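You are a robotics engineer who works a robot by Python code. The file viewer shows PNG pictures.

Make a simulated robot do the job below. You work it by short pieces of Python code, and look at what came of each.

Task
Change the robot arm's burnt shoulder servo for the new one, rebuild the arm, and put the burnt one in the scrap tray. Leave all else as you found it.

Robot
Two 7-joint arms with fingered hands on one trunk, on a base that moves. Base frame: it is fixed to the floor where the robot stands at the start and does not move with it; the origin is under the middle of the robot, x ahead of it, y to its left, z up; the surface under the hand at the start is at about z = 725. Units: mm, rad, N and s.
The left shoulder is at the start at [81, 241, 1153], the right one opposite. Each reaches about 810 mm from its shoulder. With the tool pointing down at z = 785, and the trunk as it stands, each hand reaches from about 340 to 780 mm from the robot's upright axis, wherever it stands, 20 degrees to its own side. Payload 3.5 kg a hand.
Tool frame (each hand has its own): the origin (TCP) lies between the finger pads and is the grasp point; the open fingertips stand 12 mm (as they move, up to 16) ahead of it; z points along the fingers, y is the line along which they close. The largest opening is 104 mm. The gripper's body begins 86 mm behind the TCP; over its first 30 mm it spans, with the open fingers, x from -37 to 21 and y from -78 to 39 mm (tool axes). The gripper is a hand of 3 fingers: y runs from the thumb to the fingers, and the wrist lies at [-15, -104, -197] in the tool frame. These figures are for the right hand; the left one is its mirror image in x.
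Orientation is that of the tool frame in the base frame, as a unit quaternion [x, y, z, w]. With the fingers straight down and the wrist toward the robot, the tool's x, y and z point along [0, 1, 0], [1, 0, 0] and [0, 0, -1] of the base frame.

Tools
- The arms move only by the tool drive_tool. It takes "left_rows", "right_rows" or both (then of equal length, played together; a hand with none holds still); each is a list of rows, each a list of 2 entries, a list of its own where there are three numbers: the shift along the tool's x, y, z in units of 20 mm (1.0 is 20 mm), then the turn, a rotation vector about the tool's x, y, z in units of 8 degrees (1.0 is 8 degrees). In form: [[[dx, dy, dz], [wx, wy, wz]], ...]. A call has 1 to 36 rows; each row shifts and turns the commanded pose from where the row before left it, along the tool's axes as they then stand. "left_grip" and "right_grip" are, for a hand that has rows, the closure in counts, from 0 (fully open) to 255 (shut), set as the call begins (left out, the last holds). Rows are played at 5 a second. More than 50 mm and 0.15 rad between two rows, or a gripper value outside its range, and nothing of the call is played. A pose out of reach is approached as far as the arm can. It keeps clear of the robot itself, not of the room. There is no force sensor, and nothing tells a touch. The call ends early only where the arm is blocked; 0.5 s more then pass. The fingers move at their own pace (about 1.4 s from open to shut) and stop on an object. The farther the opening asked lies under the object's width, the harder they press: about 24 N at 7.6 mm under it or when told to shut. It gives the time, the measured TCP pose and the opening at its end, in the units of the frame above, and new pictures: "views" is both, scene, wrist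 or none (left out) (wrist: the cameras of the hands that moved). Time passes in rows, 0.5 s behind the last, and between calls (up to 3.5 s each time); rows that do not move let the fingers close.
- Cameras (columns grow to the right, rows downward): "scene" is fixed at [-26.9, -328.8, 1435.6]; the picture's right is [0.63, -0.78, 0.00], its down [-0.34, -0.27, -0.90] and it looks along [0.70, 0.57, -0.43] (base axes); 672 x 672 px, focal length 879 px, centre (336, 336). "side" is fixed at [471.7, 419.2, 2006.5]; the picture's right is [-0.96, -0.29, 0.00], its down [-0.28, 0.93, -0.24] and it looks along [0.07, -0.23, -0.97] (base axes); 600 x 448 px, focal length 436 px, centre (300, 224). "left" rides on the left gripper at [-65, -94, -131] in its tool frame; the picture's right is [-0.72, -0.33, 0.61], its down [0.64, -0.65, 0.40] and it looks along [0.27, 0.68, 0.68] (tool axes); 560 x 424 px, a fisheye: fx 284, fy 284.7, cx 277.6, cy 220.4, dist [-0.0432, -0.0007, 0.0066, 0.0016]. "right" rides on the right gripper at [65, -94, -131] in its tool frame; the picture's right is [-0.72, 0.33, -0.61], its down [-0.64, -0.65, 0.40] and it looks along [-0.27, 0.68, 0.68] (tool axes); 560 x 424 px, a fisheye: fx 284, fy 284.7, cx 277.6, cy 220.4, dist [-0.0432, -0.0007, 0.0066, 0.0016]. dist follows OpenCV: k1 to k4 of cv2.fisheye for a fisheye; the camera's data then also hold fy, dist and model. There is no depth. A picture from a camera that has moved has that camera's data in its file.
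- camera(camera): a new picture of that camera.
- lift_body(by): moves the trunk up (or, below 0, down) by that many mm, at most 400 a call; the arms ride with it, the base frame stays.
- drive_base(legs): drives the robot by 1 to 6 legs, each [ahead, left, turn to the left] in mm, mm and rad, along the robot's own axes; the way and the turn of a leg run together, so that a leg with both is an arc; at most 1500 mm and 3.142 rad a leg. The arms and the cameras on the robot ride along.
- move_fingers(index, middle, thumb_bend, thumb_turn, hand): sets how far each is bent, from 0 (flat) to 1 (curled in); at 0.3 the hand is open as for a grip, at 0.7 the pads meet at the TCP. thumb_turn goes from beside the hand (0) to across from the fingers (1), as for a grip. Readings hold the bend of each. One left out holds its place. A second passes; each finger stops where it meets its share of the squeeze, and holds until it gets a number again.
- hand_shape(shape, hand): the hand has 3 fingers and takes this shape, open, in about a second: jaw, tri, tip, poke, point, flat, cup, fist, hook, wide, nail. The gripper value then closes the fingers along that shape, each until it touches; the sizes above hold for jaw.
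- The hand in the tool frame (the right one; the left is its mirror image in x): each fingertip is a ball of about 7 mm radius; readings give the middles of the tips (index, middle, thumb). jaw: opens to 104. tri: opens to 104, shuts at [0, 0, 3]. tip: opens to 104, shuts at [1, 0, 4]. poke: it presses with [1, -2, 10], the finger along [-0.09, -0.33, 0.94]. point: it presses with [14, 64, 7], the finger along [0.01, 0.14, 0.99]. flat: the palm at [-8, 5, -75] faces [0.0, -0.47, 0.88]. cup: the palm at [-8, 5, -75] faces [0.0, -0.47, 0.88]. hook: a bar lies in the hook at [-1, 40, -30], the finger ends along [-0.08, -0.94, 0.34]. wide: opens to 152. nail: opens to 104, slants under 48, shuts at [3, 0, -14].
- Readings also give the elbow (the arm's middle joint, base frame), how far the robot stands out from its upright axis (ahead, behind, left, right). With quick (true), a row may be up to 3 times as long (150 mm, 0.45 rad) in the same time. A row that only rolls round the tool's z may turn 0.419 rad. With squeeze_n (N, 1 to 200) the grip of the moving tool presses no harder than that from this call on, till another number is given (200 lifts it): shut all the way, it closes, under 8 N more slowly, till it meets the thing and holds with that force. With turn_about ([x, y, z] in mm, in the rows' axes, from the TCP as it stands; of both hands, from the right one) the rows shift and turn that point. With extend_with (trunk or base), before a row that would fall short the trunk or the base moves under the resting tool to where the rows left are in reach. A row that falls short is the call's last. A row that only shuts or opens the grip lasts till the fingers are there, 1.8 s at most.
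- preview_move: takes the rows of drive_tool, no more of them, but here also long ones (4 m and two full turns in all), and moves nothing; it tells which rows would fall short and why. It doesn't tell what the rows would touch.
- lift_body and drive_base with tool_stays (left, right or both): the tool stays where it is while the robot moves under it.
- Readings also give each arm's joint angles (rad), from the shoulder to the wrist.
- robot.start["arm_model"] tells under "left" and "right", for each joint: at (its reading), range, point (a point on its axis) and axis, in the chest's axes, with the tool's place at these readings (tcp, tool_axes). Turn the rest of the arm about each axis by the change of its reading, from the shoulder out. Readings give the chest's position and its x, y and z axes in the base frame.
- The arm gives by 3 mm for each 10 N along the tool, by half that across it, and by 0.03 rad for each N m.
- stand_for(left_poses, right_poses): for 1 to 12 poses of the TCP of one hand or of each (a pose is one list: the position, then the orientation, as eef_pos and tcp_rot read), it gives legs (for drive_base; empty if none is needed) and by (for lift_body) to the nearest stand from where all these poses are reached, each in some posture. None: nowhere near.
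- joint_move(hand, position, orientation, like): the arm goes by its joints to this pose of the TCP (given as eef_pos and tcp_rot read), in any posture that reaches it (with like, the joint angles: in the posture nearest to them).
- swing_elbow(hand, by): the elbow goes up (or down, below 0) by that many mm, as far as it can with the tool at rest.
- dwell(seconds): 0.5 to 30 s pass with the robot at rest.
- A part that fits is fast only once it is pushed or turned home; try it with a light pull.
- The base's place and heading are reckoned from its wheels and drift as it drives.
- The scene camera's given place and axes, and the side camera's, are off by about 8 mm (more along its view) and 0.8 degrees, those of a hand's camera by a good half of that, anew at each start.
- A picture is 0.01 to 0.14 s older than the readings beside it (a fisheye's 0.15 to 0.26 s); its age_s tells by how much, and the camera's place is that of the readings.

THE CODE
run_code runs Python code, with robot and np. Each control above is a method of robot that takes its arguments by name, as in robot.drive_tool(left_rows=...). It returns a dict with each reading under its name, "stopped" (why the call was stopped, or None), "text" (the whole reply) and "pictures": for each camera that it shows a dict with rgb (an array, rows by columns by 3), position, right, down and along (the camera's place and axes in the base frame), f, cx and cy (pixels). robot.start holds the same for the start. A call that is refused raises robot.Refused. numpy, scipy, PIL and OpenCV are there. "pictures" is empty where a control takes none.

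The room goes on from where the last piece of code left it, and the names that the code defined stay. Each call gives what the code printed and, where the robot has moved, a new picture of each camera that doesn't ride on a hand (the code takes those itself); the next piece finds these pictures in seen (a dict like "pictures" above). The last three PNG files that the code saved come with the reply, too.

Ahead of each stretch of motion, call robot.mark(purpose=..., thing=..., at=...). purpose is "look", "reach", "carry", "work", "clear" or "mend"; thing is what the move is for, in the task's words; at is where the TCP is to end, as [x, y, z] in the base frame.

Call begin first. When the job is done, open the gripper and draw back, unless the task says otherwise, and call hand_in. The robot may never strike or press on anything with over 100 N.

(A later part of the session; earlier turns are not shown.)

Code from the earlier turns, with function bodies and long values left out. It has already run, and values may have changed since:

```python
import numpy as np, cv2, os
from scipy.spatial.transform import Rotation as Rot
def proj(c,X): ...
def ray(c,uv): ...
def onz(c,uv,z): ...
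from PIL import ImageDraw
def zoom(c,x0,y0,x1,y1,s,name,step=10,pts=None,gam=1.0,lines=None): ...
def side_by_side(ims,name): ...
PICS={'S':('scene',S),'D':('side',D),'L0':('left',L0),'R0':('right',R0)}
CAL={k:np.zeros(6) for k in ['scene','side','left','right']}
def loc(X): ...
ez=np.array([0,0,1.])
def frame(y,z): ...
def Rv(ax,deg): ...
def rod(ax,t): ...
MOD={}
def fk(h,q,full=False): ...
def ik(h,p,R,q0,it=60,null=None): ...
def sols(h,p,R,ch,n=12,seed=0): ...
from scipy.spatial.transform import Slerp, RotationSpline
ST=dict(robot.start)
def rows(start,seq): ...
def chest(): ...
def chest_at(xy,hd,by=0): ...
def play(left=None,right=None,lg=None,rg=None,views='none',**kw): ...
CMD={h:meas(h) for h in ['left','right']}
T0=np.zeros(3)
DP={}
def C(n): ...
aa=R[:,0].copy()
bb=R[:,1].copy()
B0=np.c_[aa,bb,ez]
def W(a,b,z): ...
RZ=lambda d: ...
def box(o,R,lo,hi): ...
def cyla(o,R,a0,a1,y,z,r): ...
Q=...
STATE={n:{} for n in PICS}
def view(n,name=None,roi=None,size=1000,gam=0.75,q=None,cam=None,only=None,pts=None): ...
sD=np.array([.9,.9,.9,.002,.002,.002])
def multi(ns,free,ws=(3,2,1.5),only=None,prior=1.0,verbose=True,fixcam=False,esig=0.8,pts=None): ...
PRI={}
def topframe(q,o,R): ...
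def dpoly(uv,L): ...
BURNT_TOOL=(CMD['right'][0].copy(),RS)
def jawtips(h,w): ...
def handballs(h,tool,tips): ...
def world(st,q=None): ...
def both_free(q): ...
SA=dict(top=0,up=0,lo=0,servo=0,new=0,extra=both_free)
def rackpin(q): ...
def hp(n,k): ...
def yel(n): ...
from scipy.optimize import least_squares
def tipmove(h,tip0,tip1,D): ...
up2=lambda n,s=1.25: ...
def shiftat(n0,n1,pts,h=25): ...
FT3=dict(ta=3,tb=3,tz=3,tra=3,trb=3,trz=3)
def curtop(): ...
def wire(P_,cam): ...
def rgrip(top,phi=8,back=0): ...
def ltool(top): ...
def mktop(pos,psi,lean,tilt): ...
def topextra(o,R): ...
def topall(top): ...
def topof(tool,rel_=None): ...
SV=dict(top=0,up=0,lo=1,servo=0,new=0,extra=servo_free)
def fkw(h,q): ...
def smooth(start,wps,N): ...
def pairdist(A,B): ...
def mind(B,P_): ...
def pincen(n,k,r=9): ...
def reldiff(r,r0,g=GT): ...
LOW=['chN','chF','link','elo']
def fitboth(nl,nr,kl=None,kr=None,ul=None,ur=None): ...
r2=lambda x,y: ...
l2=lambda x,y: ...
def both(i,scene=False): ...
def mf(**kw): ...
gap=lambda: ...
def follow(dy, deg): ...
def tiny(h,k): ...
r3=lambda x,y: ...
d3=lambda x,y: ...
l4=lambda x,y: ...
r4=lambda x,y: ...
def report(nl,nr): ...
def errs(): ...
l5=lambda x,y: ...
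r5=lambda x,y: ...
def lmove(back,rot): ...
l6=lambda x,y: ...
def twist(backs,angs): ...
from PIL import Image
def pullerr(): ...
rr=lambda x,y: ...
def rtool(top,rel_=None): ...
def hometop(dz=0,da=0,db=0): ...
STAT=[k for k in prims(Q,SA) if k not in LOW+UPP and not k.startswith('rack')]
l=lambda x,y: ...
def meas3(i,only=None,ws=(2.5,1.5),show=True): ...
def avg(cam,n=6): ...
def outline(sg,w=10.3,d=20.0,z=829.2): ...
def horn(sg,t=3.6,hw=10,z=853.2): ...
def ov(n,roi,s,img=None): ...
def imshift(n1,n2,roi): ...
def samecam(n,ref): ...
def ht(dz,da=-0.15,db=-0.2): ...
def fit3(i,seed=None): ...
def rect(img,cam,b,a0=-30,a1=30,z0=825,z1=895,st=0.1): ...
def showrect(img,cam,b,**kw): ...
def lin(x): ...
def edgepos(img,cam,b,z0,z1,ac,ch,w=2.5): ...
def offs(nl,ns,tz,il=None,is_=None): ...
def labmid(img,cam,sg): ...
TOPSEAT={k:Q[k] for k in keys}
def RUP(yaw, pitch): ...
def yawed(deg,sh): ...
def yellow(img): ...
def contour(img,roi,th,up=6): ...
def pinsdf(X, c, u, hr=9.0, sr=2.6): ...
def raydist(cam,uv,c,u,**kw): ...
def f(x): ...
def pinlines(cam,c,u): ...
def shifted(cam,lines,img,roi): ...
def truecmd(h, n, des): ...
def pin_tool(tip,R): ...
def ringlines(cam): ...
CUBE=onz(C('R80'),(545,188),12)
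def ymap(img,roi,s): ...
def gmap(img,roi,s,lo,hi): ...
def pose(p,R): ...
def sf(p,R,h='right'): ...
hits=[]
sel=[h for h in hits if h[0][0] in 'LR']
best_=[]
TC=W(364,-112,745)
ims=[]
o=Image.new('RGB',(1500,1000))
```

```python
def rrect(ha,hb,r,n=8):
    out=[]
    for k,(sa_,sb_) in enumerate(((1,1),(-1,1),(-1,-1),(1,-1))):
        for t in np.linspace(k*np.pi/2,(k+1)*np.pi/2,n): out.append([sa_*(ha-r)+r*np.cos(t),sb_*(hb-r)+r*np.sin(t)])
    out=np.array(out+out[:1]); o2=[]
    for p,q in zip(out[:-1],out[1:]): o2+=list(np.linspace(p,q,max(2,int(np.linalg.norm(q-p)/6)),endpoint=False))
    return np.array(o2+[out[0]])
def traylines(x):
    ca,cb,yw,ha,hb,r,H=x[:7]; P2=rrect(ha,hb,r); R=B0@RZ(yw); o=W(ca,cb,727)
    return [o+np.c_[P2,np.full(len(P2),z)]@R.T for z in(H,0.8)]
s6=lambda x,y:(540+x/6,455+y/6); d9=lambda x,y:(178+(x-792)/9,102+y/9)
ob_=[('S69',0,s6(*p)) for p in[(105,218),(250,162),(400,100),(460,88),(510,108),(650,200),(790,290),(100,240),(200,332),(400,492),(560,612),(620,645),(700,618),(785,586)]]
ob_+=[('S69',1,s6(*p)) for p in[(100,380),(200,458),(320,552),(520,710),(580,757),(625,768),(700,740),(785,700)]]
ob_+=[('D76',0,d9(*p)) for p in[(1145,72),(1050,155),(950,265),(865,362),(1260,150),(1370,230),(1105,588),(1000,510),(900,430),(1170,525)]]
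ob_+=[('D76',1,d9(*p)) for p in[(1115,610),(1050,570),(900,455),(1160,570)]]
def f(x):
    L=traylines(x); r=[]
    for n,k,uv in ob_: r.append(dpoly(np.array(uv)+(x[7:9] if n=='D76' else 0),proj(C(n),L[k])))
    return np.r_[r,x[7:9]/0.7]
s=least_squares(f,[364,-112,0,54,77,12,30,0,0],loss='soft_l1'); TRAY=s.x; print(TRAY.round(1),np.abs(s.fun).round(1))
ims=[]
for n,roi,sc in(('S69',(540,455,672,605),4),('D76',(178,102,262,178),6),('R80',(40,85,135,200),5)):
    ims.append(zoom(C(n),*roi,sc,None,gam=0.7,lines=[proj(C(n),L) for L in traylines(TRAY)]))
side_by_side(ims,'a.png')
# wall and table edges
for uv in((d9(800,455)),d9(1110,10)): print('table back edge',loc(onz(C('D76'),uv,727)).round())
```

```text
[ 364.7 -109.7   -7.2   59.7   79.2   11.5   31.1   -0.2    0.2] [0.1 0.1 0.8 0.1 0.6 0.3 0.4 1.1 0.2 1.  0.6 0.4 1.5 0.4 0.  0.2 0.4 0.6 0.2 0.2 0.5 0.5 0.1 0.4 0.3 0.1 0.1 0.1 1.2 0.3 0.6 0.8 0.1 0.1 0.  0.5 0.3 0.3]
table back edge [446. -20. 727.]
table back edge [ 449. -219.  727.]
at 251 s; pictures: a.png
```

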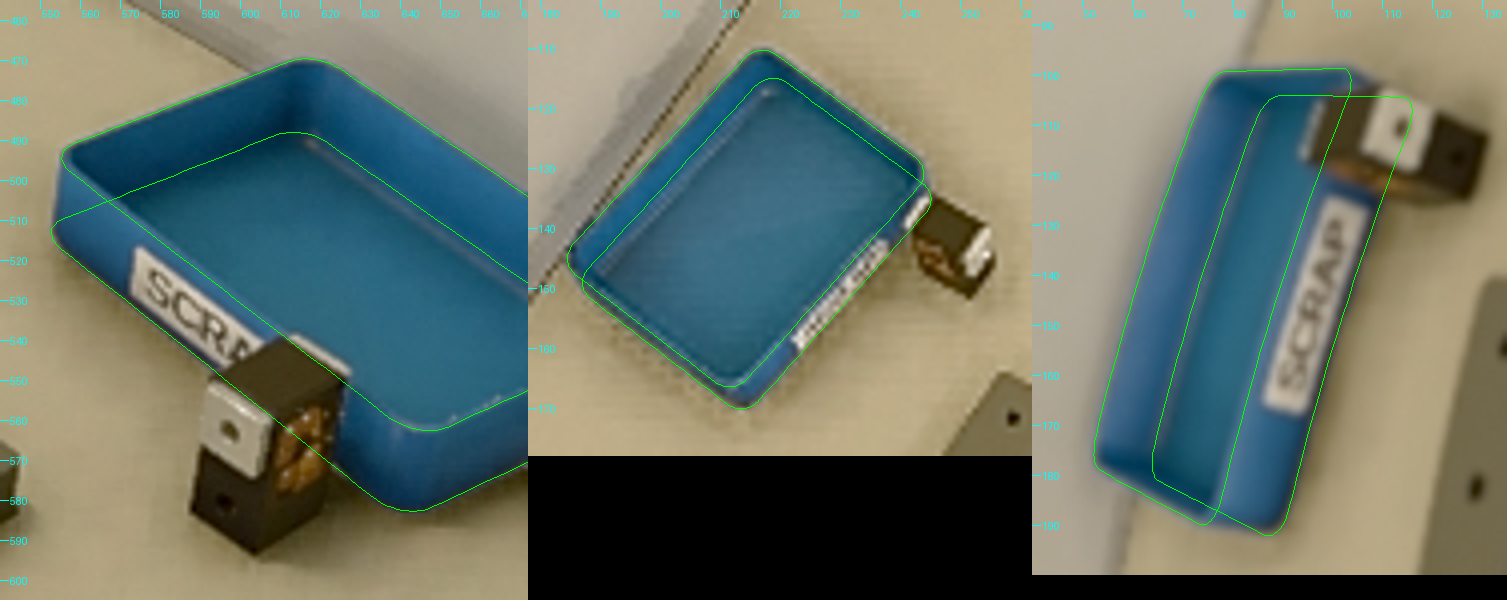

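```python
CHLOW=(np.array([125.,0,906]),rod([0,1,0],np.radians(20.5)))
PT_R=26.0; PR_L=35.0
def trayframe(tool,p=None):
    # origin: middle of the tray's bottom; axes: long (away from the hand), width (tool y), up (open side)
    p=np.radians(PT_R if p is None else p); P0,R=tool; e1=R@np.array([np.sin(p),0,np.cos(p)]); n=R@np.array([np.cos(p),0,-np.sin(p)])
    thumb=P0+R@np.array([0,0,-2.]); return thumb+e1*(80-21.5)-n*19.5,np.c_[e1,R[:,1],n]
def rackframe(tool,p=None):
    # left hand, camera side up; origin: middle of the rack; axes: long (away), width (tool y), top
    p=np.radians(PR_L if p is None else p); P0,R=tool; e1=R@np.array([-np.sin(p),0,np.cos(p)]); n=R@np.array([-np.cos(p),0,-np.sin(p)])
    return P0+R@np.array([2,0,3.5])+e1*(119.5-18),np.c_[e1,R[:,1],n]
def invgrip(fn,frame_):
    o,Rf=fn((np.zeros(3),np.eye(3))); R=frame_[1]@np.linalg.inv(Rf); return frame_[0]-R@o,R
def tongs(c,az,tau,lt,lr,gap=20,h=1.5):
    # c: cube on the floor; squeeze axis s points from tray to rack, turned by az from the robot's left, tipped down by tau
    Rz=Rv(ez,az); s=Rz@np.array([0,np.cos(np.radians(tau)),-np.sin(np.radians(tau))]); f=Rz@np.array([1.,0,0]); dn=np.cross(s,f); dn*=-np.sign(dn[2])
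    out=[]
    for which,lean in (('tray',lt),('rack',lr)):
        e1=dn*np.cos(np.radians(lean))-f*np.sin(np.radians(lean)); n=-f*np.cos(np.radians(lean))-dn*np.sin(np.radians(lean))
        if which=='tray':
            Rf=np.c_[e1,s,n]; o=c+ez*12-s*(gap/2+60)-e1*(80-10)-n*15.5
            P2=rrect(80,60,12); pts=np.r_[np.c_[P2,0*P2[:,0]],np.c_[P2,0*P2[:,0]+31]]
        else:
            Rf=np.c_[e1,-s,n]; o=c+ez*12+s*(gap/2+20)-e1*(119.5-8); pts=np.array([[119.5,y,z] for y in(-20,20) for z in(-9.75,9.75)])
        low=(o+pts@Rf.T)[:,2].min(); o=o+dn*(low-h)/(-dn[2]); out.append((o,Rf))
    return invgrip(trayframe,out[0]),invgrip(rackframe,out[1]),out
def bestsol(h,T_,ch,n=6):
    s=sols(h,*T_,ch,n=n); return (s[0][0].round(2).tolist(),round(float(s[0][1]),2),s[0][2].round().tolist()) if s else None
for c in ((330,-60),(330,-120),(300,-150),(370,-100)):
  for az,tau,lt,lr in ((0,12,0,20),(0,18,0,20),(-15,15,0,20)):
    TR,TL,fr=tongs(np.array([*c,0.]),az,tau,lt,lr)
    print(c,az,tau,'R',TR[0].round(),bestsol('right',TR,CHLOW),'\n      L',TL[0].round(),bestsol('left',TL,CHLOW))
```

```text
(330, -60) 0 12 R [ 327. -103.  145.] ([0.41, 0.15, -1.08, 0.66, 0.23, 0.04, -0.88], 0.55, [172.0, -260.0, 598.0]) 
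      L [400.  14. 215.] ([0.6, 0.13, -1.03, 0.67, -1.03, 0.46, 0.68], 0.53, [230.0, 254.0, 609.0])
(330, -60) 0 18 R [327. -90. 147.] ([0.34, 0.05, -0.86, 0.68, -0.15, -0.11, -0.77], 0.45, [158.0, -235.0, 596.0]) 
      L [400.  36. 211.] ([0.67, 0.09, -1.16, 0.38, -0.52, 0.69, 0.3], 0.35, [249.0, 242.0, 615.0])
(330, -60) -15 15 R [318. -94. 146.] ([0.22, -0.08, -0.41, 0.67, -0.37, -0.03, -0.79], 0.32, [128.0, -205.0, 598.0]) 
      L [420.   4. 213.] None
(330, -120) 0 12 R [ 327. -163.  145.] ([0.43, 0.3, -1.2, 0.72, 0.28, 0.1, -0.78], 0.69, [176.0, -304.0, 605.0]) 
      L [400. -46. 215.] ([0.65, -0.08, -1.01, 0.43, -0.97, 0.44, 0.56], 0.32, [244.0, 193.0, 617.0])
(330, -120) 0 18 R [ 327. -150.  147.] ([0.34, 0.22, -0.96, 0.78, 0.12, -0.08, -0.9], 0.63, [156.0, -285.0, 600.0]) 
      L [400. -24. 211.] None
(330, -120) -15 15 R [ 318. -154.  146.] ([0.21, 0.12, -0.6, 0.79, -0.07, -0.04, -0.82], 0.52, [123.0, -260.0, 597.0]) 
      L [420. -56. 213.] None
(300, -150) 0 12 R [ 297. -193.  145.] ([0.35, 0.38, -1.14, 0.79, 0.22, 0.14, -0.78], 0.75, [153.0, -327.0, 609.0]) 
      L [370. -76. 215.] ([0.67, -0.07, -1.41, 0.49, -0.39, 0.29, 0.34], 0.33, [240.0, 190.0, 616.0])
(300, -150) 0 18 R [ 297. -180.  147.] ([0.26, 0.3, -0.92, 0.86, 0.1, -0.05, -0.9], 0.7, [132.0, -308.0, 604.0]) 
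      L [370. -54. 211.] None
(300, -150) -15 15 R [ 288. -184.  146.] ([0.14, 0.21, -0.64, 0.86, -1.42, -0.02, 0.58], 0.61, [102.0, -286.0, 602.0]) 
      L [390. -86. 213.] None
(370, -100) 0 12 R [ 367. -143.  145.] ([0.56, 0.21, -1.33, 0.57, 0.23, 0.12, -0.6], 0.53, [211.0, -275.0, 606.0]) 
      L [440. -26. 215.] None
(370, -100) 0 18 R [ 367. -130.  147.] ([0.48, 0.15, -1.07, 0.63, 0.27, -0.07, -0.94], 0.55, [195.0, -259.0, 601.0]) 
      L [440.  -4. 211.] None
(370, -100) -15 15 R [ 358. -134.  146.] ([0.34, 0.06, -0.64, 0.65, -0.05, -0.05, -0.81], 0.46, [161.0, -241.0, 597.0]) 
      L [460. -36. 213.] None
at 251 s; pictures: none, as the robot has not moved
```

```python
print(T0,sD,CAL)
# base and chest shape
cD=C('D')
for z in (0,100,150,200,250,300): print(z,[round(float(np.hypot(*(onz(cD,uv,z)[:2]-[3.6,-0.7])))) for uv in((381,262),(398,226),(462,322))])
cS=C('S69'); 
for uv in((119,520),(105,545),(0,597)):
    d=ray(cS,uv); print('chest edge',[(cS['position']+d*(y-cS['position'][1])/d[1]).round().tolist() for y in(190,260,354)])
def inbase(T_,dz=0,xy=(214.6,359.8),hd=0.007): return pose(np.r_[xy,dz]+rod([0,0,1],hd)@T_[0],rod([0,0,1],hd)@T_[1])
for c in ((330,-60),(310,-70),(300,-90)):
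    TR,TL,fr=tongs(np.array([*c,0.]),0,11,0,18)
    for dz in (85,120):
        r=robot.stand_for(right_poses=[inbase(TR,dz)],left_poses=[inbase(TL,dz)]); print(c,dz,r['legs'],r['by'])
```

```text
[0.22 1.02 0.  ] [0.9 0.9 0.9 0.  0.  0. ] {'scene': array([  6.06,   0.96, -17.96,  -0.  ,   0.  ,  -0.  ]), 'side': array([ 1.28, -0.9 ,  1.11,  0.  , -0.  ,  0.01]), 'left': array([-0.14, -0.82,  6.71, -0.01,  0.01,  0.01]), 'right': array([ 3.69,  1.24, -4.2 , -0.  , -0.  , -0.  ])}
0 [208, 252, 264]
100 [222, 242, 248]
150 [230, 239, 242]
200 [238, 236, 236]
250 [247, 235, 232]
300 [256, 236, 230]
chest edge [[327.0, 190.0, 963.0], [374.0, 260.0, 901.0], [438.0, 354.0, 816.0]]
chest edge [[310.0, 190.0, 947.0], [355.0, 260.0, 882.0], [415.0, 354.0, 795.0]]
chest edge [[211.0, 190.0, 959.0], [243.0, 260.0, 895.0], [286.0, 354.0, 810.0]]
(330, -60) 85 None None
(330, -60) 120 [] -300.0
(310, -70) 85 None None
(310, -70) 120 [] -300.0
(300, -90) 85 None None
(300, -90) 120 [] -300.0
at 251 s; pictures: scene, side
```

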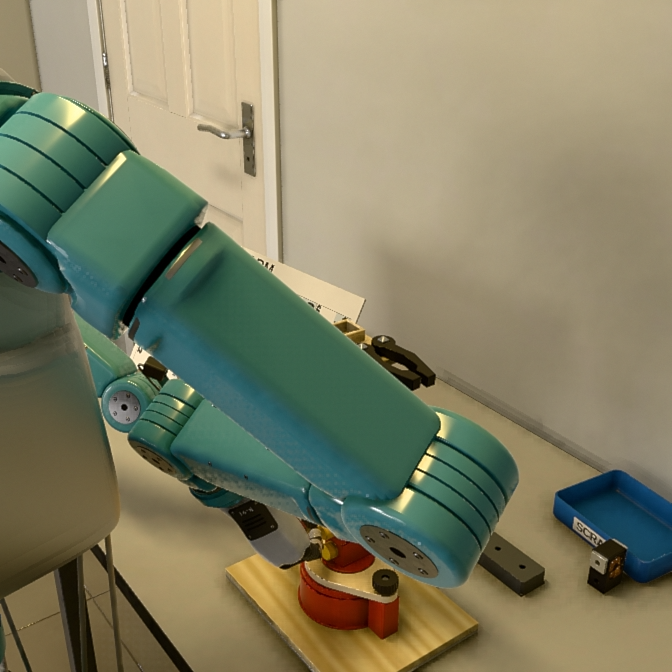

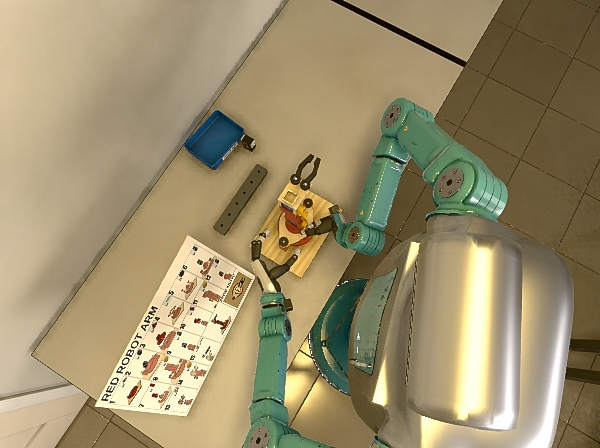

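```python
def modellimit(h,T_,ch):
    lo,hi=-100,600; q0=np.array([0.4,0.15,-1.0,0.7,0,0.1,-0.8 if h=='right' else 0.6])
    for i in range(12):
        m=(lo+hi)/2; q,e=ik(h,ch[1].T@(T_[0]+ez*m-ch[0]),ch[1].T@T_[1],q0,it=80)
        if e<0.5: hi=m
        else: lo=m
    return round(hi)
TR,TL,fr=tongs(np.array([320,-70,0.]),0,11,0,18)
for h,T_ in(('right',TR),('left',TL)):
    print(h,'model limit at lowest',modellimit(h,T_,CHLOW),'at -300',modellimit(h,T_,chest_at((0,0),0,-175)),'now',modellimit(h,T_,chest_at((0,0),0,132)))
    out=[]
    for dz in list(range(50,130,10))+list(range(350,450,10)):
        r=robot.stand_for(**{h+'_poses':[inbase(T_,dz)]}); out.append((dz,r['legs'],r['by']))
    print(out)
```

```text
right model limit at lowest -18 at -300 67 now 393
[(50, None, None), (60, None, None), (70, None, None), (80, [[0.0, -300.0, 0.0], [0.0, 0.0, 1.571]], -300.0), (90, [[0.0, 0.0, 0.262]], -300.0), (100, [[0.0, 0.0, 0.262]], -300.0), (110, [[0.0, 0.0, 0.262]], -300.0), (120, [[0.0, 0.0, 0.262]], -300.0), (350, [], -200.0), (360, [], -200.0), (370, [], -200.0), (380, [], -200.0), (390, [], -200.0), (400, [], -200.0), (410, [], -100.0), (420, [], -100.0), (430, [], -100.0), (440, [], -100.0)]
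left model limit at lowest -28 at -300 61 now 404
[(50, [[0.0, 0.0, -0.524]], -300.0), (60, [[0.0, 0.0, -0.524]], -300.0), (70, [[0.0, 0.0, -0.524]], -300.0), (80, [[0.0, 0.0, -0.524]], -300.0), (90, [[0.0, 0.0, -0.524]], -300.0), (100, [[0.0, 0.0, -0.524]], -300.0), (110, [[0.0, 0.0, -0.524]], -300.0), (120, [[0.0, 0.0, -0.524]], -300.0), (350, [], -200.0), (360, [], -200.0), (370, [], -200.0), (380, [], -200.0), (390, [], -200.0), (400, [], -200.0), (410, [], -200.0), (420, [], -100.0), (430, [], -100.0), (440, [], -100.0)]
at 251 s; pictures: scene, side
```

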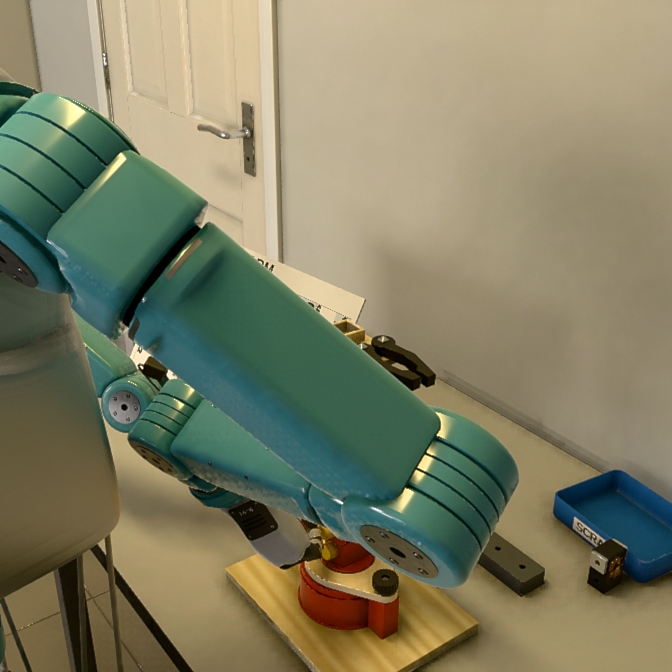

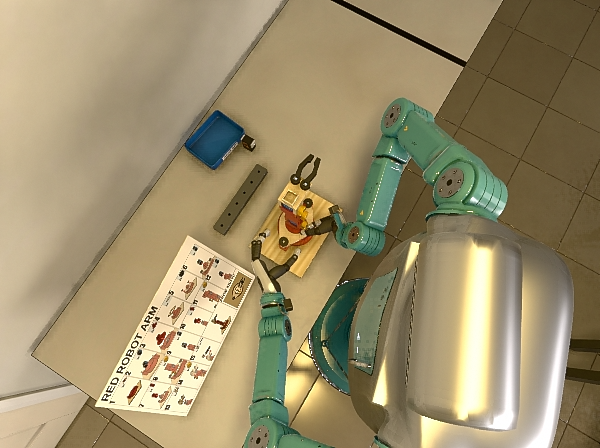

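```python
def tobase(T_,dz=0,xy=(214.6,359.8),hd=0.007): return np.r_[xy,dz]+rod([0,0,1],hd)@T_[0],rod([0,0,1],hd)@T_[1]
for h,T_ in(('right',TR),('left',TL)):
    for dz in (0,20,40):
        g=tobase(T_,dz)
        try: print(h,dz,robot.preview_move(**{h+'_rows':rows(CMD[h],[g])})['text'][:420])
        except Exception as e: print(h,dz,e)
```

```text
right 0 right hand would fall short: row 1 (row 1: the arm is stretched; short by 392.0 mm and 1.274 rad; no clear posture reaches the last pose from here; with extend_with the robot looks for a place from which the rows are in reach)
right fingertips at the last pose, as now bent (base frame): [[537.0, 265.0, 140.0], [522.0, 252.0, 191.0], [537.0, 227.0, 147.0]]
right 20 right hand would fall short: row 1 (row 1: the arm is stretched; short by 372.0 mm and 1.239 rad; the last pose is in reach with the trunk moved by -350.0 mm; with extend_with the robot looks for a place from which the rows are in reach)
right fingertips at the last pose, as now bent (base frame): [[537.0, 265.0, 160.0], [522.0, 252.0, 211.0], [537.0, 227.0, 167.0]]
right 40 right hand would fall short: row 1 (row 1: the arm is stretched; short by 352.0 mm and 1.204 rad; the last pose is in reach with the trunk moved by -350.0 mm; with extend_with the robot looks for a place from which the rows are in reach)
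right fingertips at the last pose, as now bent (base frame): [[537.0, 265.0, 179.0], [522.0, 252.0, 231.0], [537.0, 227.0, 187.0]]
left 0 left hand would fall short: row 1 (row 1: the arm is stretched; short by 554.0 mm and 1.571 rad; the last pose is in reach with the trunk moved by -350.0 mm; with extend_with the robot looks for a place from which the rows are in reach)
left fingertips at the last pose, as now bent (base frame): [[593.0, 313.0, 220.0], [609.0, 314.0, 225.0], [598.0, 405.0, 205.0]]
left 20 left hand would fall short: row 1 (row 1: the arm is stretched; short by 532.0 mm and 1.553 rad; the last pose is in reach with the trunk moved by -350.0 mm; with extend_with the robot looks for a place from which the rows are in reach)
left fingertips at the last pose, as now bent (base frame): [[593.0, 313.0, 240.0], [609.0, 314.0, 245.0], [598.0, 406.0, 225.0]]
left 40 left hand would fall short: row 1 (row 1: the arm is stretched; short by 512.0 mm and 1.536 rad; the last pose is in reach with the trunk moved by -350.0 mm; with extend_with the robot looks for a place from which the rows are in reach)
left fingertips at the last pose, as now bent (base frame): [[593.0, 313.0, 260.0], [609.0, 314.0, 265.0], [598.0, 406.0, 245.0]]
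at 251 s; pictures: scene, side
```

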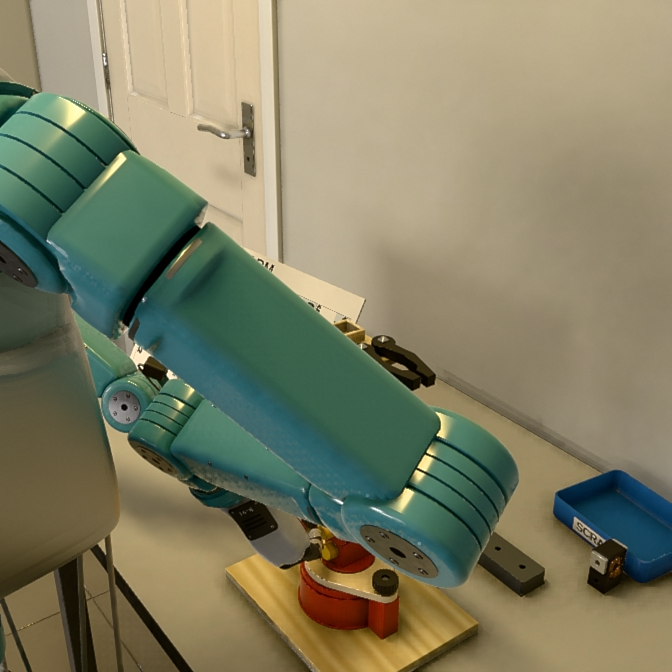

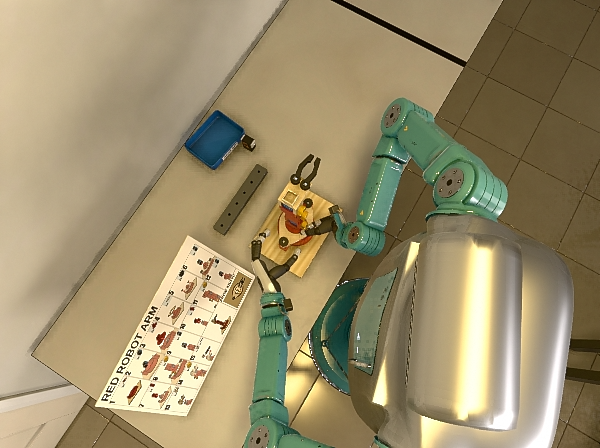

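```python
p,R=CMD['right']
robot.mark(purpose='clear',thing='upper shoulder pin',at=list(map(float,p-aa*32-bb*55+ez*15)))
r=play(right=smooth(CMD['right'],[(p-aa*20-bb*8+ez*2,R),(p-aa*32-bb*55+ez*15,Rv(aa,8)@R)],7))
nl,nr,ns=meas3(84); AL=avg('left',5); AR=avg('right',5); PICS[nl][1]['rgb']=AL; PICS[nr][1]['rgb']=AR
SF=dict(SA); SF['extra']=lambda q:{**both_free(q),'up':cyla(*topframe(q,W(q['a0'],q['b0'],0),B0@RZ(q['yaw'])),-q['fa']-q['hl'],-q['fa'],0,q['zup'],q['r'])}
for n in(nl,nr,ns): STATE[n]=dict(SF)
Q.update(TOPSEAT); DP[nl]=DP['L80'].copy(); DP[nr]=PRI[nr].copy()
multi([nl,nr],FT3,ws=(4,2.5,1.5),only=STAT+LOW)
side_by_side([view(nl,roi=(280,200,470,380),size=760),view(nr,roi=None,size=760,only=LOW+['up','lo','eup'])],'a.png')
zoom(AR,0,0,560,424,2.4,'b.png',gam=0.7,step=50,pts=proj(C(nr),CUBE)+[[0,12]])
```

```text
t 253.1 stopped None
right loc [-71.07 -41.47 874.7 ] err(loc) [ 0.51 -1.28  1.13] rot err deg [ 0.11 -0.34  0.01] w 23.9 tips [[0.0, 19.7, 4.0], [-7.5, -4.3, -47.1], [0.1, -20.1, 3.2]] q [0.536, 1.136, -1.724, 2.429, -0.243, -1.384, -2.161] el [-167. -332. 1146.]
L84 tool(cam) [ -5.48  83.2  879.31] minus cmd [-0.48 -1.8  -0.69] rot [-0.03  0.09 -0.27] minus reading [-1.18  0.93 -1.79]
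R84 tool(cam) [-71.08 -42.81 873.89] minus cmd [ 0.51 -2.62  0.32] rot [-0.06 -0.36 -0.04] minus reading [-0.01 -1.34 -0.81]
L84 TCP [ -5.43  84.19 880.12] -cmd [-0.43 -0.81  0.12] rot-cmd(loc) [-0.11  0.07 -0.2 ] dp [-0.23 -0.68 -0.93] sd [0.43 0.36 0.39] n 271
R84 TCP [-71.57 -37.9  872.57] -cmd [ 0.01  2.29 -1.  ] rot-cmd(loc) [ 0.02 -0.36  0.  ] dp [0.31 4.8  1.69] sd [0.39 0.35 0.3 ] n 346
{'ta': '0.57±0.17', 'tb': '3.11±0.17', 'tz': '0.02±0.22', 'tra': '0.98±0.16', 'trb': '-0.57±0.13', 'trz': '0.71±0.28'} median res 0.36 px
at 253 s; pictures: scene, side, a.png, b.png
```

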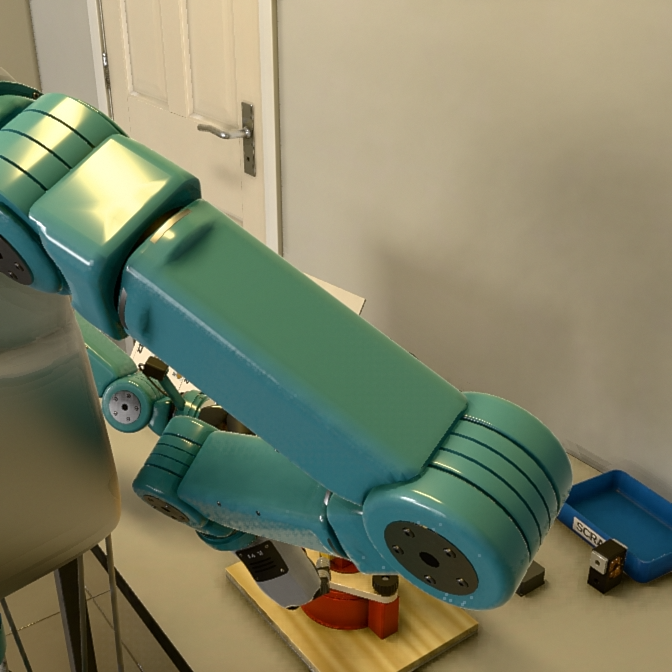

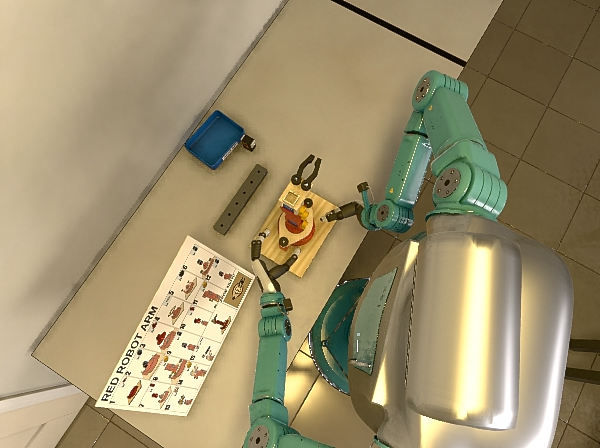

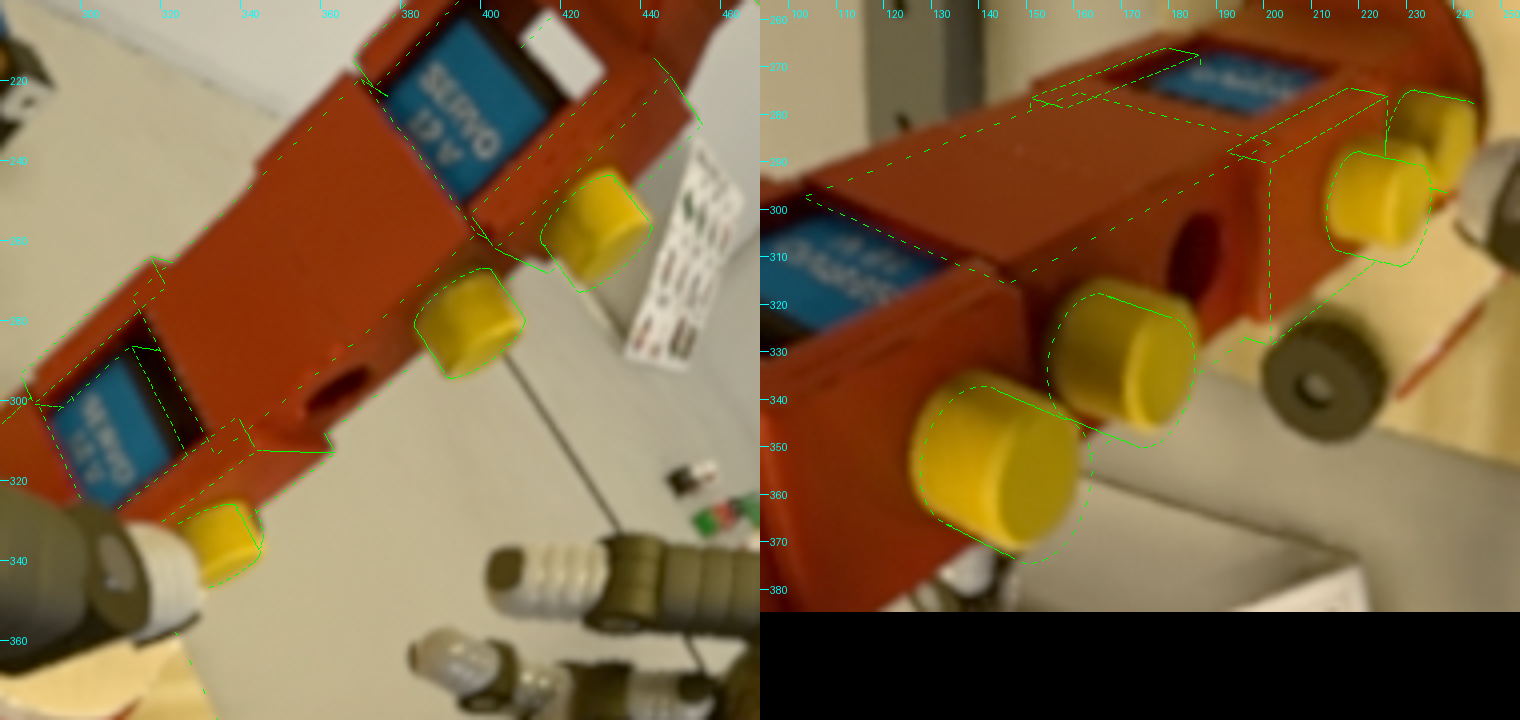

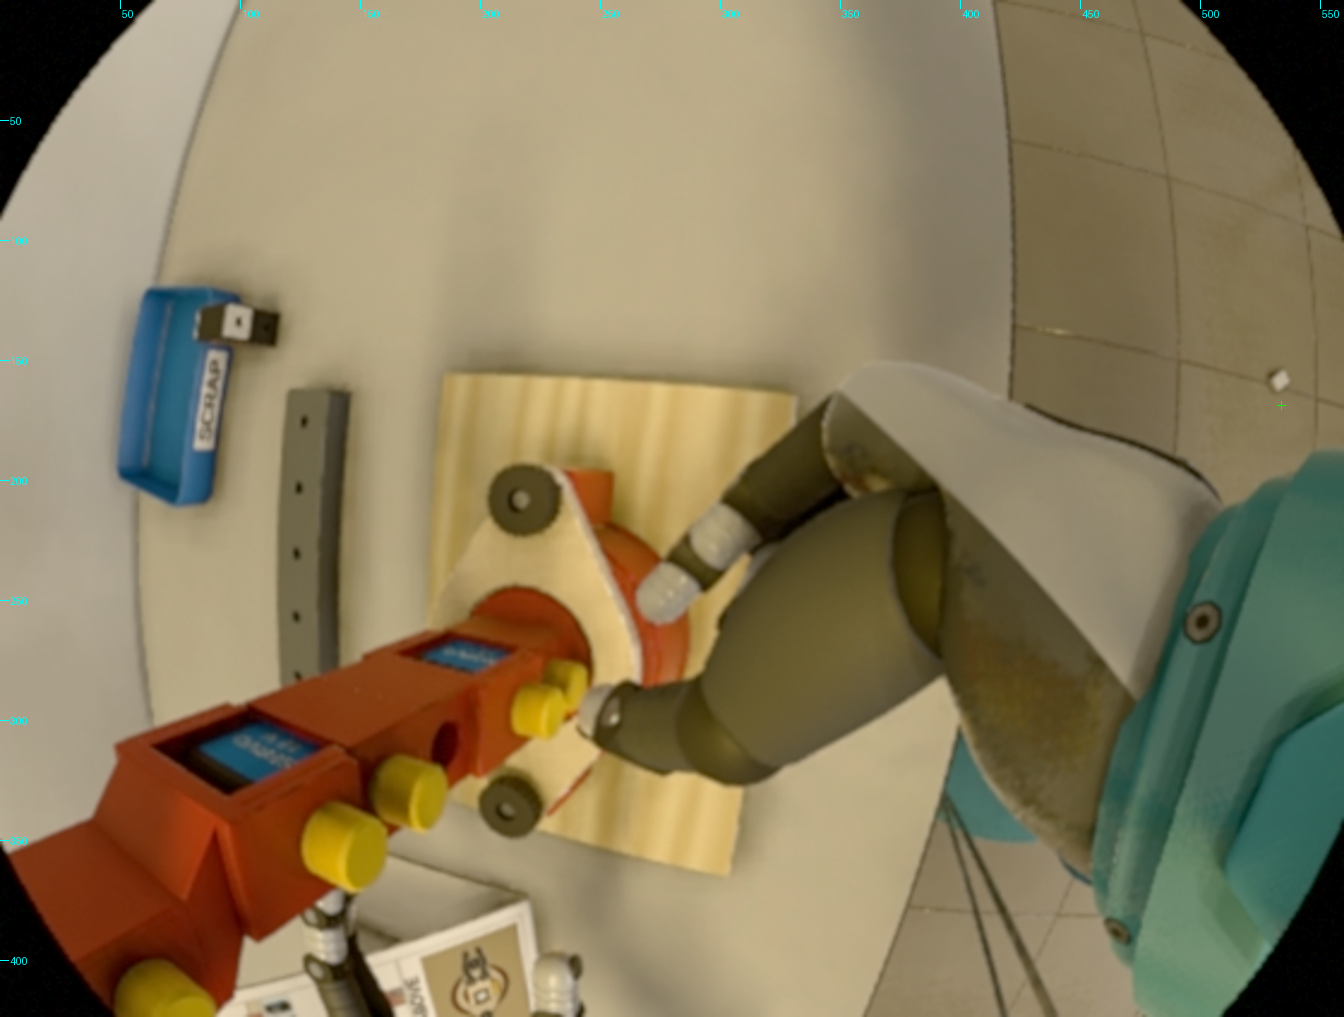

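```python
Q.update(TOPSEAT)
LH=np.degrees(np.arctan2(aa[1],aa[0]))
def stand(a,b,deg): return W(a,b,0)[:2],np.radians(deg+LH)
def cur_stand(): x,y,hd=ST['robot x, y, heading']; return np.array([x,y]),hd
def fromrob(st,p,R=None):
    Rz=rod([0,0,1],st[1]); P_=np.r_[st[0],0]+Rz@np.array(p,float); return P_ if R is None else (P_,Rz@R)
def torob(st,T_):
    Rz=rod([0,0,1],st[1]); return Rz.T@(T_[0]-np.r_[st[0],0]),Rz.T@T_[1]
print(loc(np.r_[cur_stand()[0],0]),np.degrees(cur_stand()[1])-LH)
S2=stand(-410,-345,30); CH2=chest_at(*S2,-35); print(S2,loc(CH2[0]))
PR_L=45.0; PRK=68.0
def rackR(tool):
    # rack frame (long axis away from the hand, width = tool y, top) in the right hand
    p=np.radians(PRK); P0,R=tool; e1=R@np.array([np.sin(p),0,np.cos(p)]); n=R@np.array([np.cos(p),0,-np.sin(p)])
    return P0+R@np.array([-2.5,0,3.8])+e1*28-n*2.0,np.c_[e1,R[:,1],n]
def flatframe(ca,cb,z,yw): R=B0@RZ(yw); return W(ca,cb,z),np.c_[R[:,1],R[:,0],ez]
RACK0=flatframe(Q['ra'],Q['rb'],736.75,Q['ryaw']); TRAY0=flatframe(TRAY[0],TRAY[1],727,TRAY[2])
G_RACK=invgrip(rackR,RACK0); G_TRAY=invgrip(trayframe,TRAY0)
print(np.linalg.det(G_RACK[1]),np.linalg.det(G_TRAY[1]))
def flip(fr): return fr[0],fr[1]@np.diag([-1,1,1])
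def handover(M,beta,yaw=0):
    D=Rv(ez,yaw)@Rv(aa,beta); fr=(W(*M),D@np.c_[bb,aa,ez]); return invgrip(rackR,fr),invgrip(rackframe,flip(fr)),fr
HR,HL_,HF=handover((10,-290,930),55); print(np.linalg.det(HL_[1]))
for nm,h,T_ in(('rack','right',G_RACK),('tray','right',G_TRAY),('burnt','right',BURNT_TOOL),('hoR','right',HR),('hoL','left',HL_)):
    print(nm,loc(T_[0]).round(),[(s[0].round(2).tolist(),float(round(s[1],2)),loc(s[2]).round().tolist(),'wr',torob(S2,(s[3],np.eye(3)))[0].round().tolist()) for s in sols(h,*T_,CH2,n=8)[:2]])
for c in ((330,-60),(320,-85),(310,-100)):
    for tau in (10,15):
        TR,TL,fr=tongs(np.array([*c,0.]),0,tau,0,18); print(c,tau,modellimit('right',TR,CHLOW),modellimit('left',TL,CHLOW))
```

```text
[-404.44  133.68    0.  ] 14.831053128127987
(array([  89.92, -102.39]), np.float64(0.27174806697426107)) [-351.65 -311.31 1121.95]
0.9999999999999997 0.9999999999999994
0.9999999999999996
rack [190. -19. 743.] [([1.51, 0.06, -1.88, 0.97, -2.43, 0.92, -1.07], 0.44, [32.0, -356.0, 1032.0], 'wr', [548.0, -38.0, 920.0]), ([1.09, -0.0, -0.98, 0.97, 0.11, -1.11, 1.58], 0.4, [-14.0, -366.0, 942.0], 'wr', [548.0, -38.0, 920.0])]
tray [ 358. -166.  746.] [([1.04, 0.42, -1.05, 0.7, 0.73, 0.03, 1.56], 0.67, [28.0, -487.0, 938.0], 'wr', [560.0, -312.0, 819.0]), ([1.11, 0.45, -1.28, 0.7, -1.69, -0.1, -2.11], 0.67, [37.0, -488.0, 951.0], 'wr', [560.0, -312.0, 818.0])]
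burnt [ 262. -150.  770.] [([1.06, 0.53, -1.12, 1.44, 0.34, -0.72, -0.24], 0.93, [37.0, -516.0, 949.0], 'wr', [516.0, -193.0, 920.0]), ([0.88, 0.42, -0.8, 1.44, 0.33, -0.79, -0.53], 0.82, [6.0, -503.0, 910.0], 'wr', [516.0, -193.0, 920.0])]
hoR [  10. -311.  912.] []
hoL [  10. -234. 1016.] [([2.1, -0.05, -1.53, 1.8, 1.24, -1.52, 1.3], 0.35, [-188.0, 10.0, 1218.0], 'wr', [319.0, -79.0, 1213.0])]
(330, -60) 10 -14 -28
(330, -60) 15 -17 -18
(320, -85) 10 -18 -26
(320, -85) 15 -23 -17
(310, -100) 10 -21 -25
(310, -100) 15 -26 -18
at 253 s; pictures: none, as the robot has not moved
```

```python
def scene_prims():
    P_={**world(SV),**topall(curtop())}; P_.pop('cube',None)
    P_['tray']=box(W(TRAY[0],TRAY[1],0),B0@RZ(TRAY[2]),(-60,-80,727),(60,80,758))
    Rc=B0@Rv([0,1,0],30.8); P_['card']=box(W(27,182,742),Rc,(-3,0,-18),(6,480,292)); P_['cardback']=box(W(0,0,0),B0,(100,195,727),(260,660,860))
    P_['wall']=box(W(0,0,0),B0,(455,-2000,0),(600,2000,2500)); P_['table']=box(W(0,0,0),B0,(-188,-2000,690),(450,720,727))
    return P_
def armballs(h,q,ch):
    P_=[ch[0]+ch[1]@x for x in fk(h,q,True)[2]]; X=[];r=[];N=[]
    for a_,b_,rr,nm in((P_[1],P_[3],55,'upper'),(P_[3],P_[5],50,'fore'),(P_[5],P_[6],48,'wrist')):
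        for t in np.linspace(0,1,8): X.append(a_+t*(b_-a_)); r.append(rr); N.append(nm)
    return np.array(X),np.array(r),N
SP=scene_prims()
for M,beta,yw in(((110,-290,930),55,0),((80,-270,930),50,20),((60,-250,930),50,30),((100,-260,900),50,20),((100,-280,900),45,15)):
    HR,HL_,HF=handover(M,beta,yw); print(M,beta,yw)
    for h,T_ in(('right',HR),('left',HL_)):
        print('   ',h,[(s[0].round(2).tolist(),float(round(s[1],2)),loc(s[2]).round().tolist(),mind(armballs(h,s[0],CH2),SP)) for s in sols(h,*T_,CH2,n=8)[:2]])
```

```text
(110, -290, 930) 55 0
    right [([-0.2, 0.54, 0.19, 2.33, -2.28, 0.53, -1.96], 0.18, [-198.0, -685.0, 872.0], (90, 'table', 'upper')), ([0.38, 1.45, -0.89, 2.33, 2.23, 0.58, 0.32], 0.18, [-42.0, -753.0, 1065.0], (156, 'table', 'wrist'))]
    left [([1.96, -0.22, -1.46, 1.3, 1.11, -1.46, 0.96], 0.18, [-164.0, -34.0, 1177.0], (86, 'jaws', 'fore'))]
(80, -270, 930) 50 20
    right [([0.05, 1.32, -0.32, 2.21, -1.75, 0.04, -2.08], 0.3, [-57.0, -754.0, 1032.0], (171, 'table', 'wrist')), ([-0.73, 1.99, 0.11, 2.21, -1.42, -0.63, -2.11], 0.3, [24.0, -689.0, 1171.0], (171, 'table', 'wrist'))]
    left [([2.06, -0.11, -1.55, 1.56, 1.21, -1.59, 1.47], 0.29, [-178.0, -5.0, 1203.0], (105, 'jaws', 'fore')), ([2.23, -0.12, -1.72, 1.56, -1.76, 1.41, -1.62], 0.28, [-191.0, -17.0, 1246.0], (109, 'jaws', 'wrist'))]
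(60, -250, 930) 50 30
    right [([1.41, 1.39, -1.77, 2.13, -2.35, -0.19, -1.38], 0.38, [-4.0, -725.0, 1084.0], (171, 'table', 'wrist')), ([0.08, 0.9, -0.08, 2.13, -1.47, 0.6, -2.55], 0.38, [-91.0, -710.0, 927.0], (145, 'table', 'upper'))]
    left [([2.13, -0.08, -1.59, 1.66, 1.3, -1.67, 1.69], 0.32, [-186.0, 0.0, 1222.0], (107, 'jaws', 'wrist')), ([2.28, -0.1, -1.73, 1.66, -1.7, 1.5, -1.42], 0.31, [-200.0, -12.0, 1260.0], (107, 'jaws', 'wrist'))]
(100, -260, 900) 50 20
    right [([0.62, 1.34, -0.99, 2.07, -1.9, -0.12, -1.91], 0.44, [-25.0, -734.0, 1041.0], (141, 'table', 'wrist')), ([0.06, 1.03, -0.21, 2.07, -1.51, 0.3, -2.5], 0.44, [-82.0, -728.0, 954.0], (141, 'table', 'wrist'))]
    left [([1.94, -0.12, -1.55, 1.5, 1.09, -1.58, 1.41], 0.28, [-170.0, -3.0, 1170.0], (70, 'jaws', 'fore')), ([2.15, -0.14, -1.76, 1.5, -1.83, 1.37, -1.65], 0.27, [-182.0, -15.0, 1223.0], (85, 'jaws', 'wrist'))]
(100, -280, 900) 45 15
    right [([-0.09, 1.12, -0.1, 2.19, -2.06, 0.25, -1.93], 0.32, [-89.0, -750.0, 982.0], (156, 'table', 'wrist')), ([0.79, 1.46, -1.2, 2.19, 2.16, 0.2, 0.34], 0.32, [-30.0, -746.0, 1075.0], (156, 'table', 'wrist'))]
    left [([1.88, -0.07, -1.51, 1.55, 1.05, -1.5, 1.37], 0.33, [-172.0, 11.0, 1153.0], (59, 'jaws', 'fore')), ([2.1, -0.09, -1.73, 1.55, -1.88, 1.28, -1.67], 0.32, [-183.0, 1.0, 1212.0], (76, 'jaws', 'wrist'))]
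at 253 s; pictures: none, as the robot has not moved
```

```python
S1=cur_stand()
def pitchR(deg,sgn): # y ahead, fingers to the left (sgn=1) or right (-1), pitched down
    return frame([1,0,0],[0,sgn*np.cos(np.radians(deg)),-np.sin(np.radians(deg))])
LP=fromrob(S1,(400,110,1365),pitchR(50,-1)); RP=fromrob(S1,(400,-430,1040),torob(S2,G_RACK)[1])
def mid(Ra,Rb,t=0.5): return Slerp([0,1],Rot.from_matrix(np.array([Ra,Rb])))([t]).as_matrix()[0]
pl,Rl=CMD['left']; pr,Rr=CMD['right']
N=20
sl_=smooth(CMD['left'],[(W(-25,150,915),mid(Rl,LP[1],0.1)),(W(-45,260,1120),mid(Rl,LP[1],0.55)),LP],N)
sr=smooth(CMD['right'],[(W(-45,-170,905),mid(Rr,RP[1],0.4)),(W(30,-235,975),mid(Rr,RP[1],0.75)),RP],N)
def check(h,seq,ch,q,P_,tips,every=2,extra=None):
    rng=MOD[h]['rng']; m_=rng.mean(1); half=(rng[:,1]-rng[:,0])/2; q=np.array(q); out=[]
    for i,T_ in enumerate(seq):
        c_=ch[i] if isinstance(ch,list) else ch
        q,e=ik(h,c_[1].T@(T_[0]-c_[0]),c_[1].T@T_[1],q,it=12,null=lambda q:-0.1*((q-m_)/half)**3); out.append(q)
        if i%every==every-1 or i==len(seq)-1: print(' ',i,loc(T_[0]).round(),q.round(2),'e%.0f'%e,'hand',mind(handballs(h,T_,tips),P_),'arm',mind(armballs(h,q,c_),P_),extra(T_) if extra else '')
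    return out
def steps(h,seq): rr=rows(CMD[h],seq); return round(max(np.linalg.norm(r[0])*20 for r in rr),1),round(max(np.linalg.norm(r[1])*np.radians(8) for r in rr),3)
print(steps('left',sl_),steps('right',sr))
ql=check('left',sl_,chest(),ST['left_joint angles'],SP,ST['left_fingertips'])[-1]
qr=check('right',sr,chest(),ST['right_joint angles'],SP,jawtips('right',104))[-1]
print('base move')
for t in np.linspace(0,1,6):
    st=(S1[0]+t*(S2[0]-S1[0]),S1[1]+t*(S2[1]-S1[1])); ch=chest_at(*st,132)
    print(t,[(mind(handballs(h,fromrob(st,*torob(S1,T_)),jawtips(h,104)),SP),mind(armballs(h,q,ch),SP)) for h,T_,q in(('left',LP,ql),('right',RP,qr))])
for h,T_,q in(('left',LP,ql),('right',RP,qr)):
    T2=fromrob(S2,*torob(S1,T_)); check(h,[(T2[0]-ez*165,T2[1])],CH2,q,SP,jawtips(h,104))
print(robot.preview_move(left_rows=rows(CMD['left'],sl_),right_rows=rows(CMD['right'],sr))['text'])
```

```text
(np.float64(45.4), np.float64(0.061)) (np.float64(29.7), np.float64(0.133))
  1 [-10. 101. 886.] [ 0.77  0.34 -1.68  1.37  1.13  0.35  1.13] e0 hand (58, 'card', 'middle') arm (124, 'card', 'wrist') 
  3 [-22. 138. 906.] [ 0.7   0.5  -1.53  1.57  1.12  0.2   1.05] e0 hand (67, 'card', 'middle') arm (149, 'card', 'wrist') 
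  5 [-31. 177. 946.] [ 0.41  0.59 -1.05  1.84  1.11 -0.2   0.85] e0 hand (95, 'card', 'middle') arm (187, 'card', 'wrist') 
  7 [ -39.  215. 1013.] [ 0.29  0.64 -0.73  2.14  0.86 -0.58  1.09] e0 hand (137, 'card', 'middle') arm (240, 'card', 'wrist') 
  9 [ -44.  250. 1096.] [ 0.42  0.71 -0.58  2.38  0.85 -0.93  1.32] e0 hand (185, 'card', 'middle') arm (300, 'card', 'wrist') 
  11 [ -47.  282. 1175.] [ 0.71  0.78 -0.5   2.47  1.03 -1.2   1.48] e0 hand (235, 'card', 'middle') arm (356, 'table', 'upper') 
  13 [ -48.  308. 1247.] [ 1.06  0.83 -0.49  2.42  1.26 -1.38  1.56] e0 hand (291, 'card', 'middle') arm (413, 'table', 'upper') 
  15 [ -48.  327. 1307.] [ 1.37  0.85 -0.56  2.3   1.43 -1.49  1.57] e0 hand (342, 'card', 'middle') arm (455, 'card', 'upper') 
  17 [ -47.  338. 1348.] [ 1.6   0.86 -0.66  2.18  1.53 -1.54  1.55] e0 hand (378, 'card', 'middle') arm (477, 'card', 'upper') 
  19 [ -46.  342. 1365.] [ 1.71  0.87 -0.74  2.13  1.58 -1.53  1.54] e0 hand (393, 'card', 'middle') arm (495, 'card', 'upper') 
  1 [-70. -52. 874.] [ 0.48  1.19 -1.67  2.44 -0.25 -1.34 -2.23] e0 hand (27, 'elo', 'thumb') arm (123, 'jaws', 'wrist') 
  3 [-66. -79. 877.] [ 0.45  1.31 -1.64  2.44 -0.29 -1.23 -2.34] e0 hand (38, 'elo', 'thumb') arm (117, 'jaws', 'wrist') 
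  5 [ -58. -116.  886.] [ 0.4   1.47 -1.59  2.43 -0.32 -1.08 -2.48] e0 hand (62, 'chN2', 'thumb') arm (113, 'jaws', 'wrist') 
  7 [ -48. -156.  899.] [ 0.33  1.64 -1.5   2.4  -0.37 -0.9  -2.63] e0 hand (72, 'jaws', 'cam') arm (118, 'jaws', 'wrist') 
  9 [ -31. -197.  920.] [ 0.22  1.81 -1.35  2.35 -0.44 -0.71 -2.75] e0 hand (85, 'jaws', 'cam') arm (129, 'jaws', 'wrist') 
  11 [   6. -230.  952.] [ 0.04  1.98 -1.09  2.26 -0.51 -0.53 -2.78] e0 hand (99, 'jaws', 'cam') arm (139, 'jaws', 'wrist') 
  13 [  38. -232.  983.] [-0.17  2.14 -0.86  2.23 -0.62 -0.49 -2.72] e0 hand (101, 'jaws', 'cam') arm (136, 'jaws', 'wrist') 
  15 [  65. -213. 1011.] [-0.33  2.33 -0.69  2.23 -0.68 -0.5  -2.65] e0 hand (83, 'jaws', 'thumb') arm (125, 'jaws', 'wrist') 
  17 [  84. -191. 1032.] [-0.4   2.48 -0.6   2.24 -0.69 -0.51 -2.6 ] e0 hand (62, 'jaws', 'thumb') arm (115, 'jaws', 'wrist') 
  19 [  92. -180. 1040.] [-0.42  2.55 -0.57  2.24 -0.69 -0.51 -2.58] e0 hand (52, 'jaws', 'thumb') arm (112, 'jaws', 'wrist') 
base move
0.0 [((388, 'card', 'middle'), (503, 'card', 'upper')), ((52, 'jaws', 'thumb'), (107, 'jaws', 'wrist'))]
0.2 [((369, 'brack', 'thumb'), (473, 'brack', 'upper')), ((125, 'jaws', 'thumb'), (168, 'jaws', 'wrist'))]
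0.4 [((334, 'brack', 'thumb'), (446, 'brack', 'upper')), ((196, 'jaws', 'cam'), (234, 'jaws', 'wrist'))]
0.6000000000000001 [((302, 'brack', 'middle'), (424, 'brack', 'wrist')), ((254, 'wall', 'index'), (303, 'jaws', 'wrist'))]
0.8 [((285, 'brack', 'middle'), (411, 'brack', 'wrist')), ((243, 'wall', 'index'), (347, 'wall', 'wrist'))]
1.0 [((275, 'jaws', 'middle'), (407, 'jaws', 'wrist')), ((234, 'wall', 'index'), (335, 'wall', 'wrist'))]
  0 [-119.  -50. 1200.] [ 1.87  0.88 -0.71  2.24  1.63 -1.55  1.65] e0 hand (115, 'jaws', 'middle') arm (266, 'jaws', 'wrist') 
  0 [ 151. -517.  875.] [-0.22  2.53 -0.72  2.33 -0.79 -0.58 -2.59] e0 hand (132, 'table', 'middle') arm (236, 'table', 'wrist') 
every row is in reach
left fingertips at the last pose, as now bent (base frame): [[662.0, 465.0, 1365.0], [662.0, 478.0, 1354.0], [568.0, 470.0, 1362.0]]
right fingertips at the last pose, as now bent (base frame): [[635.0, -79.0, 1037.0], [601.0, -90.0, 1081.0], [601.0, -59.0, 1037.0]]
at 253 s; pictures: scene, side
```

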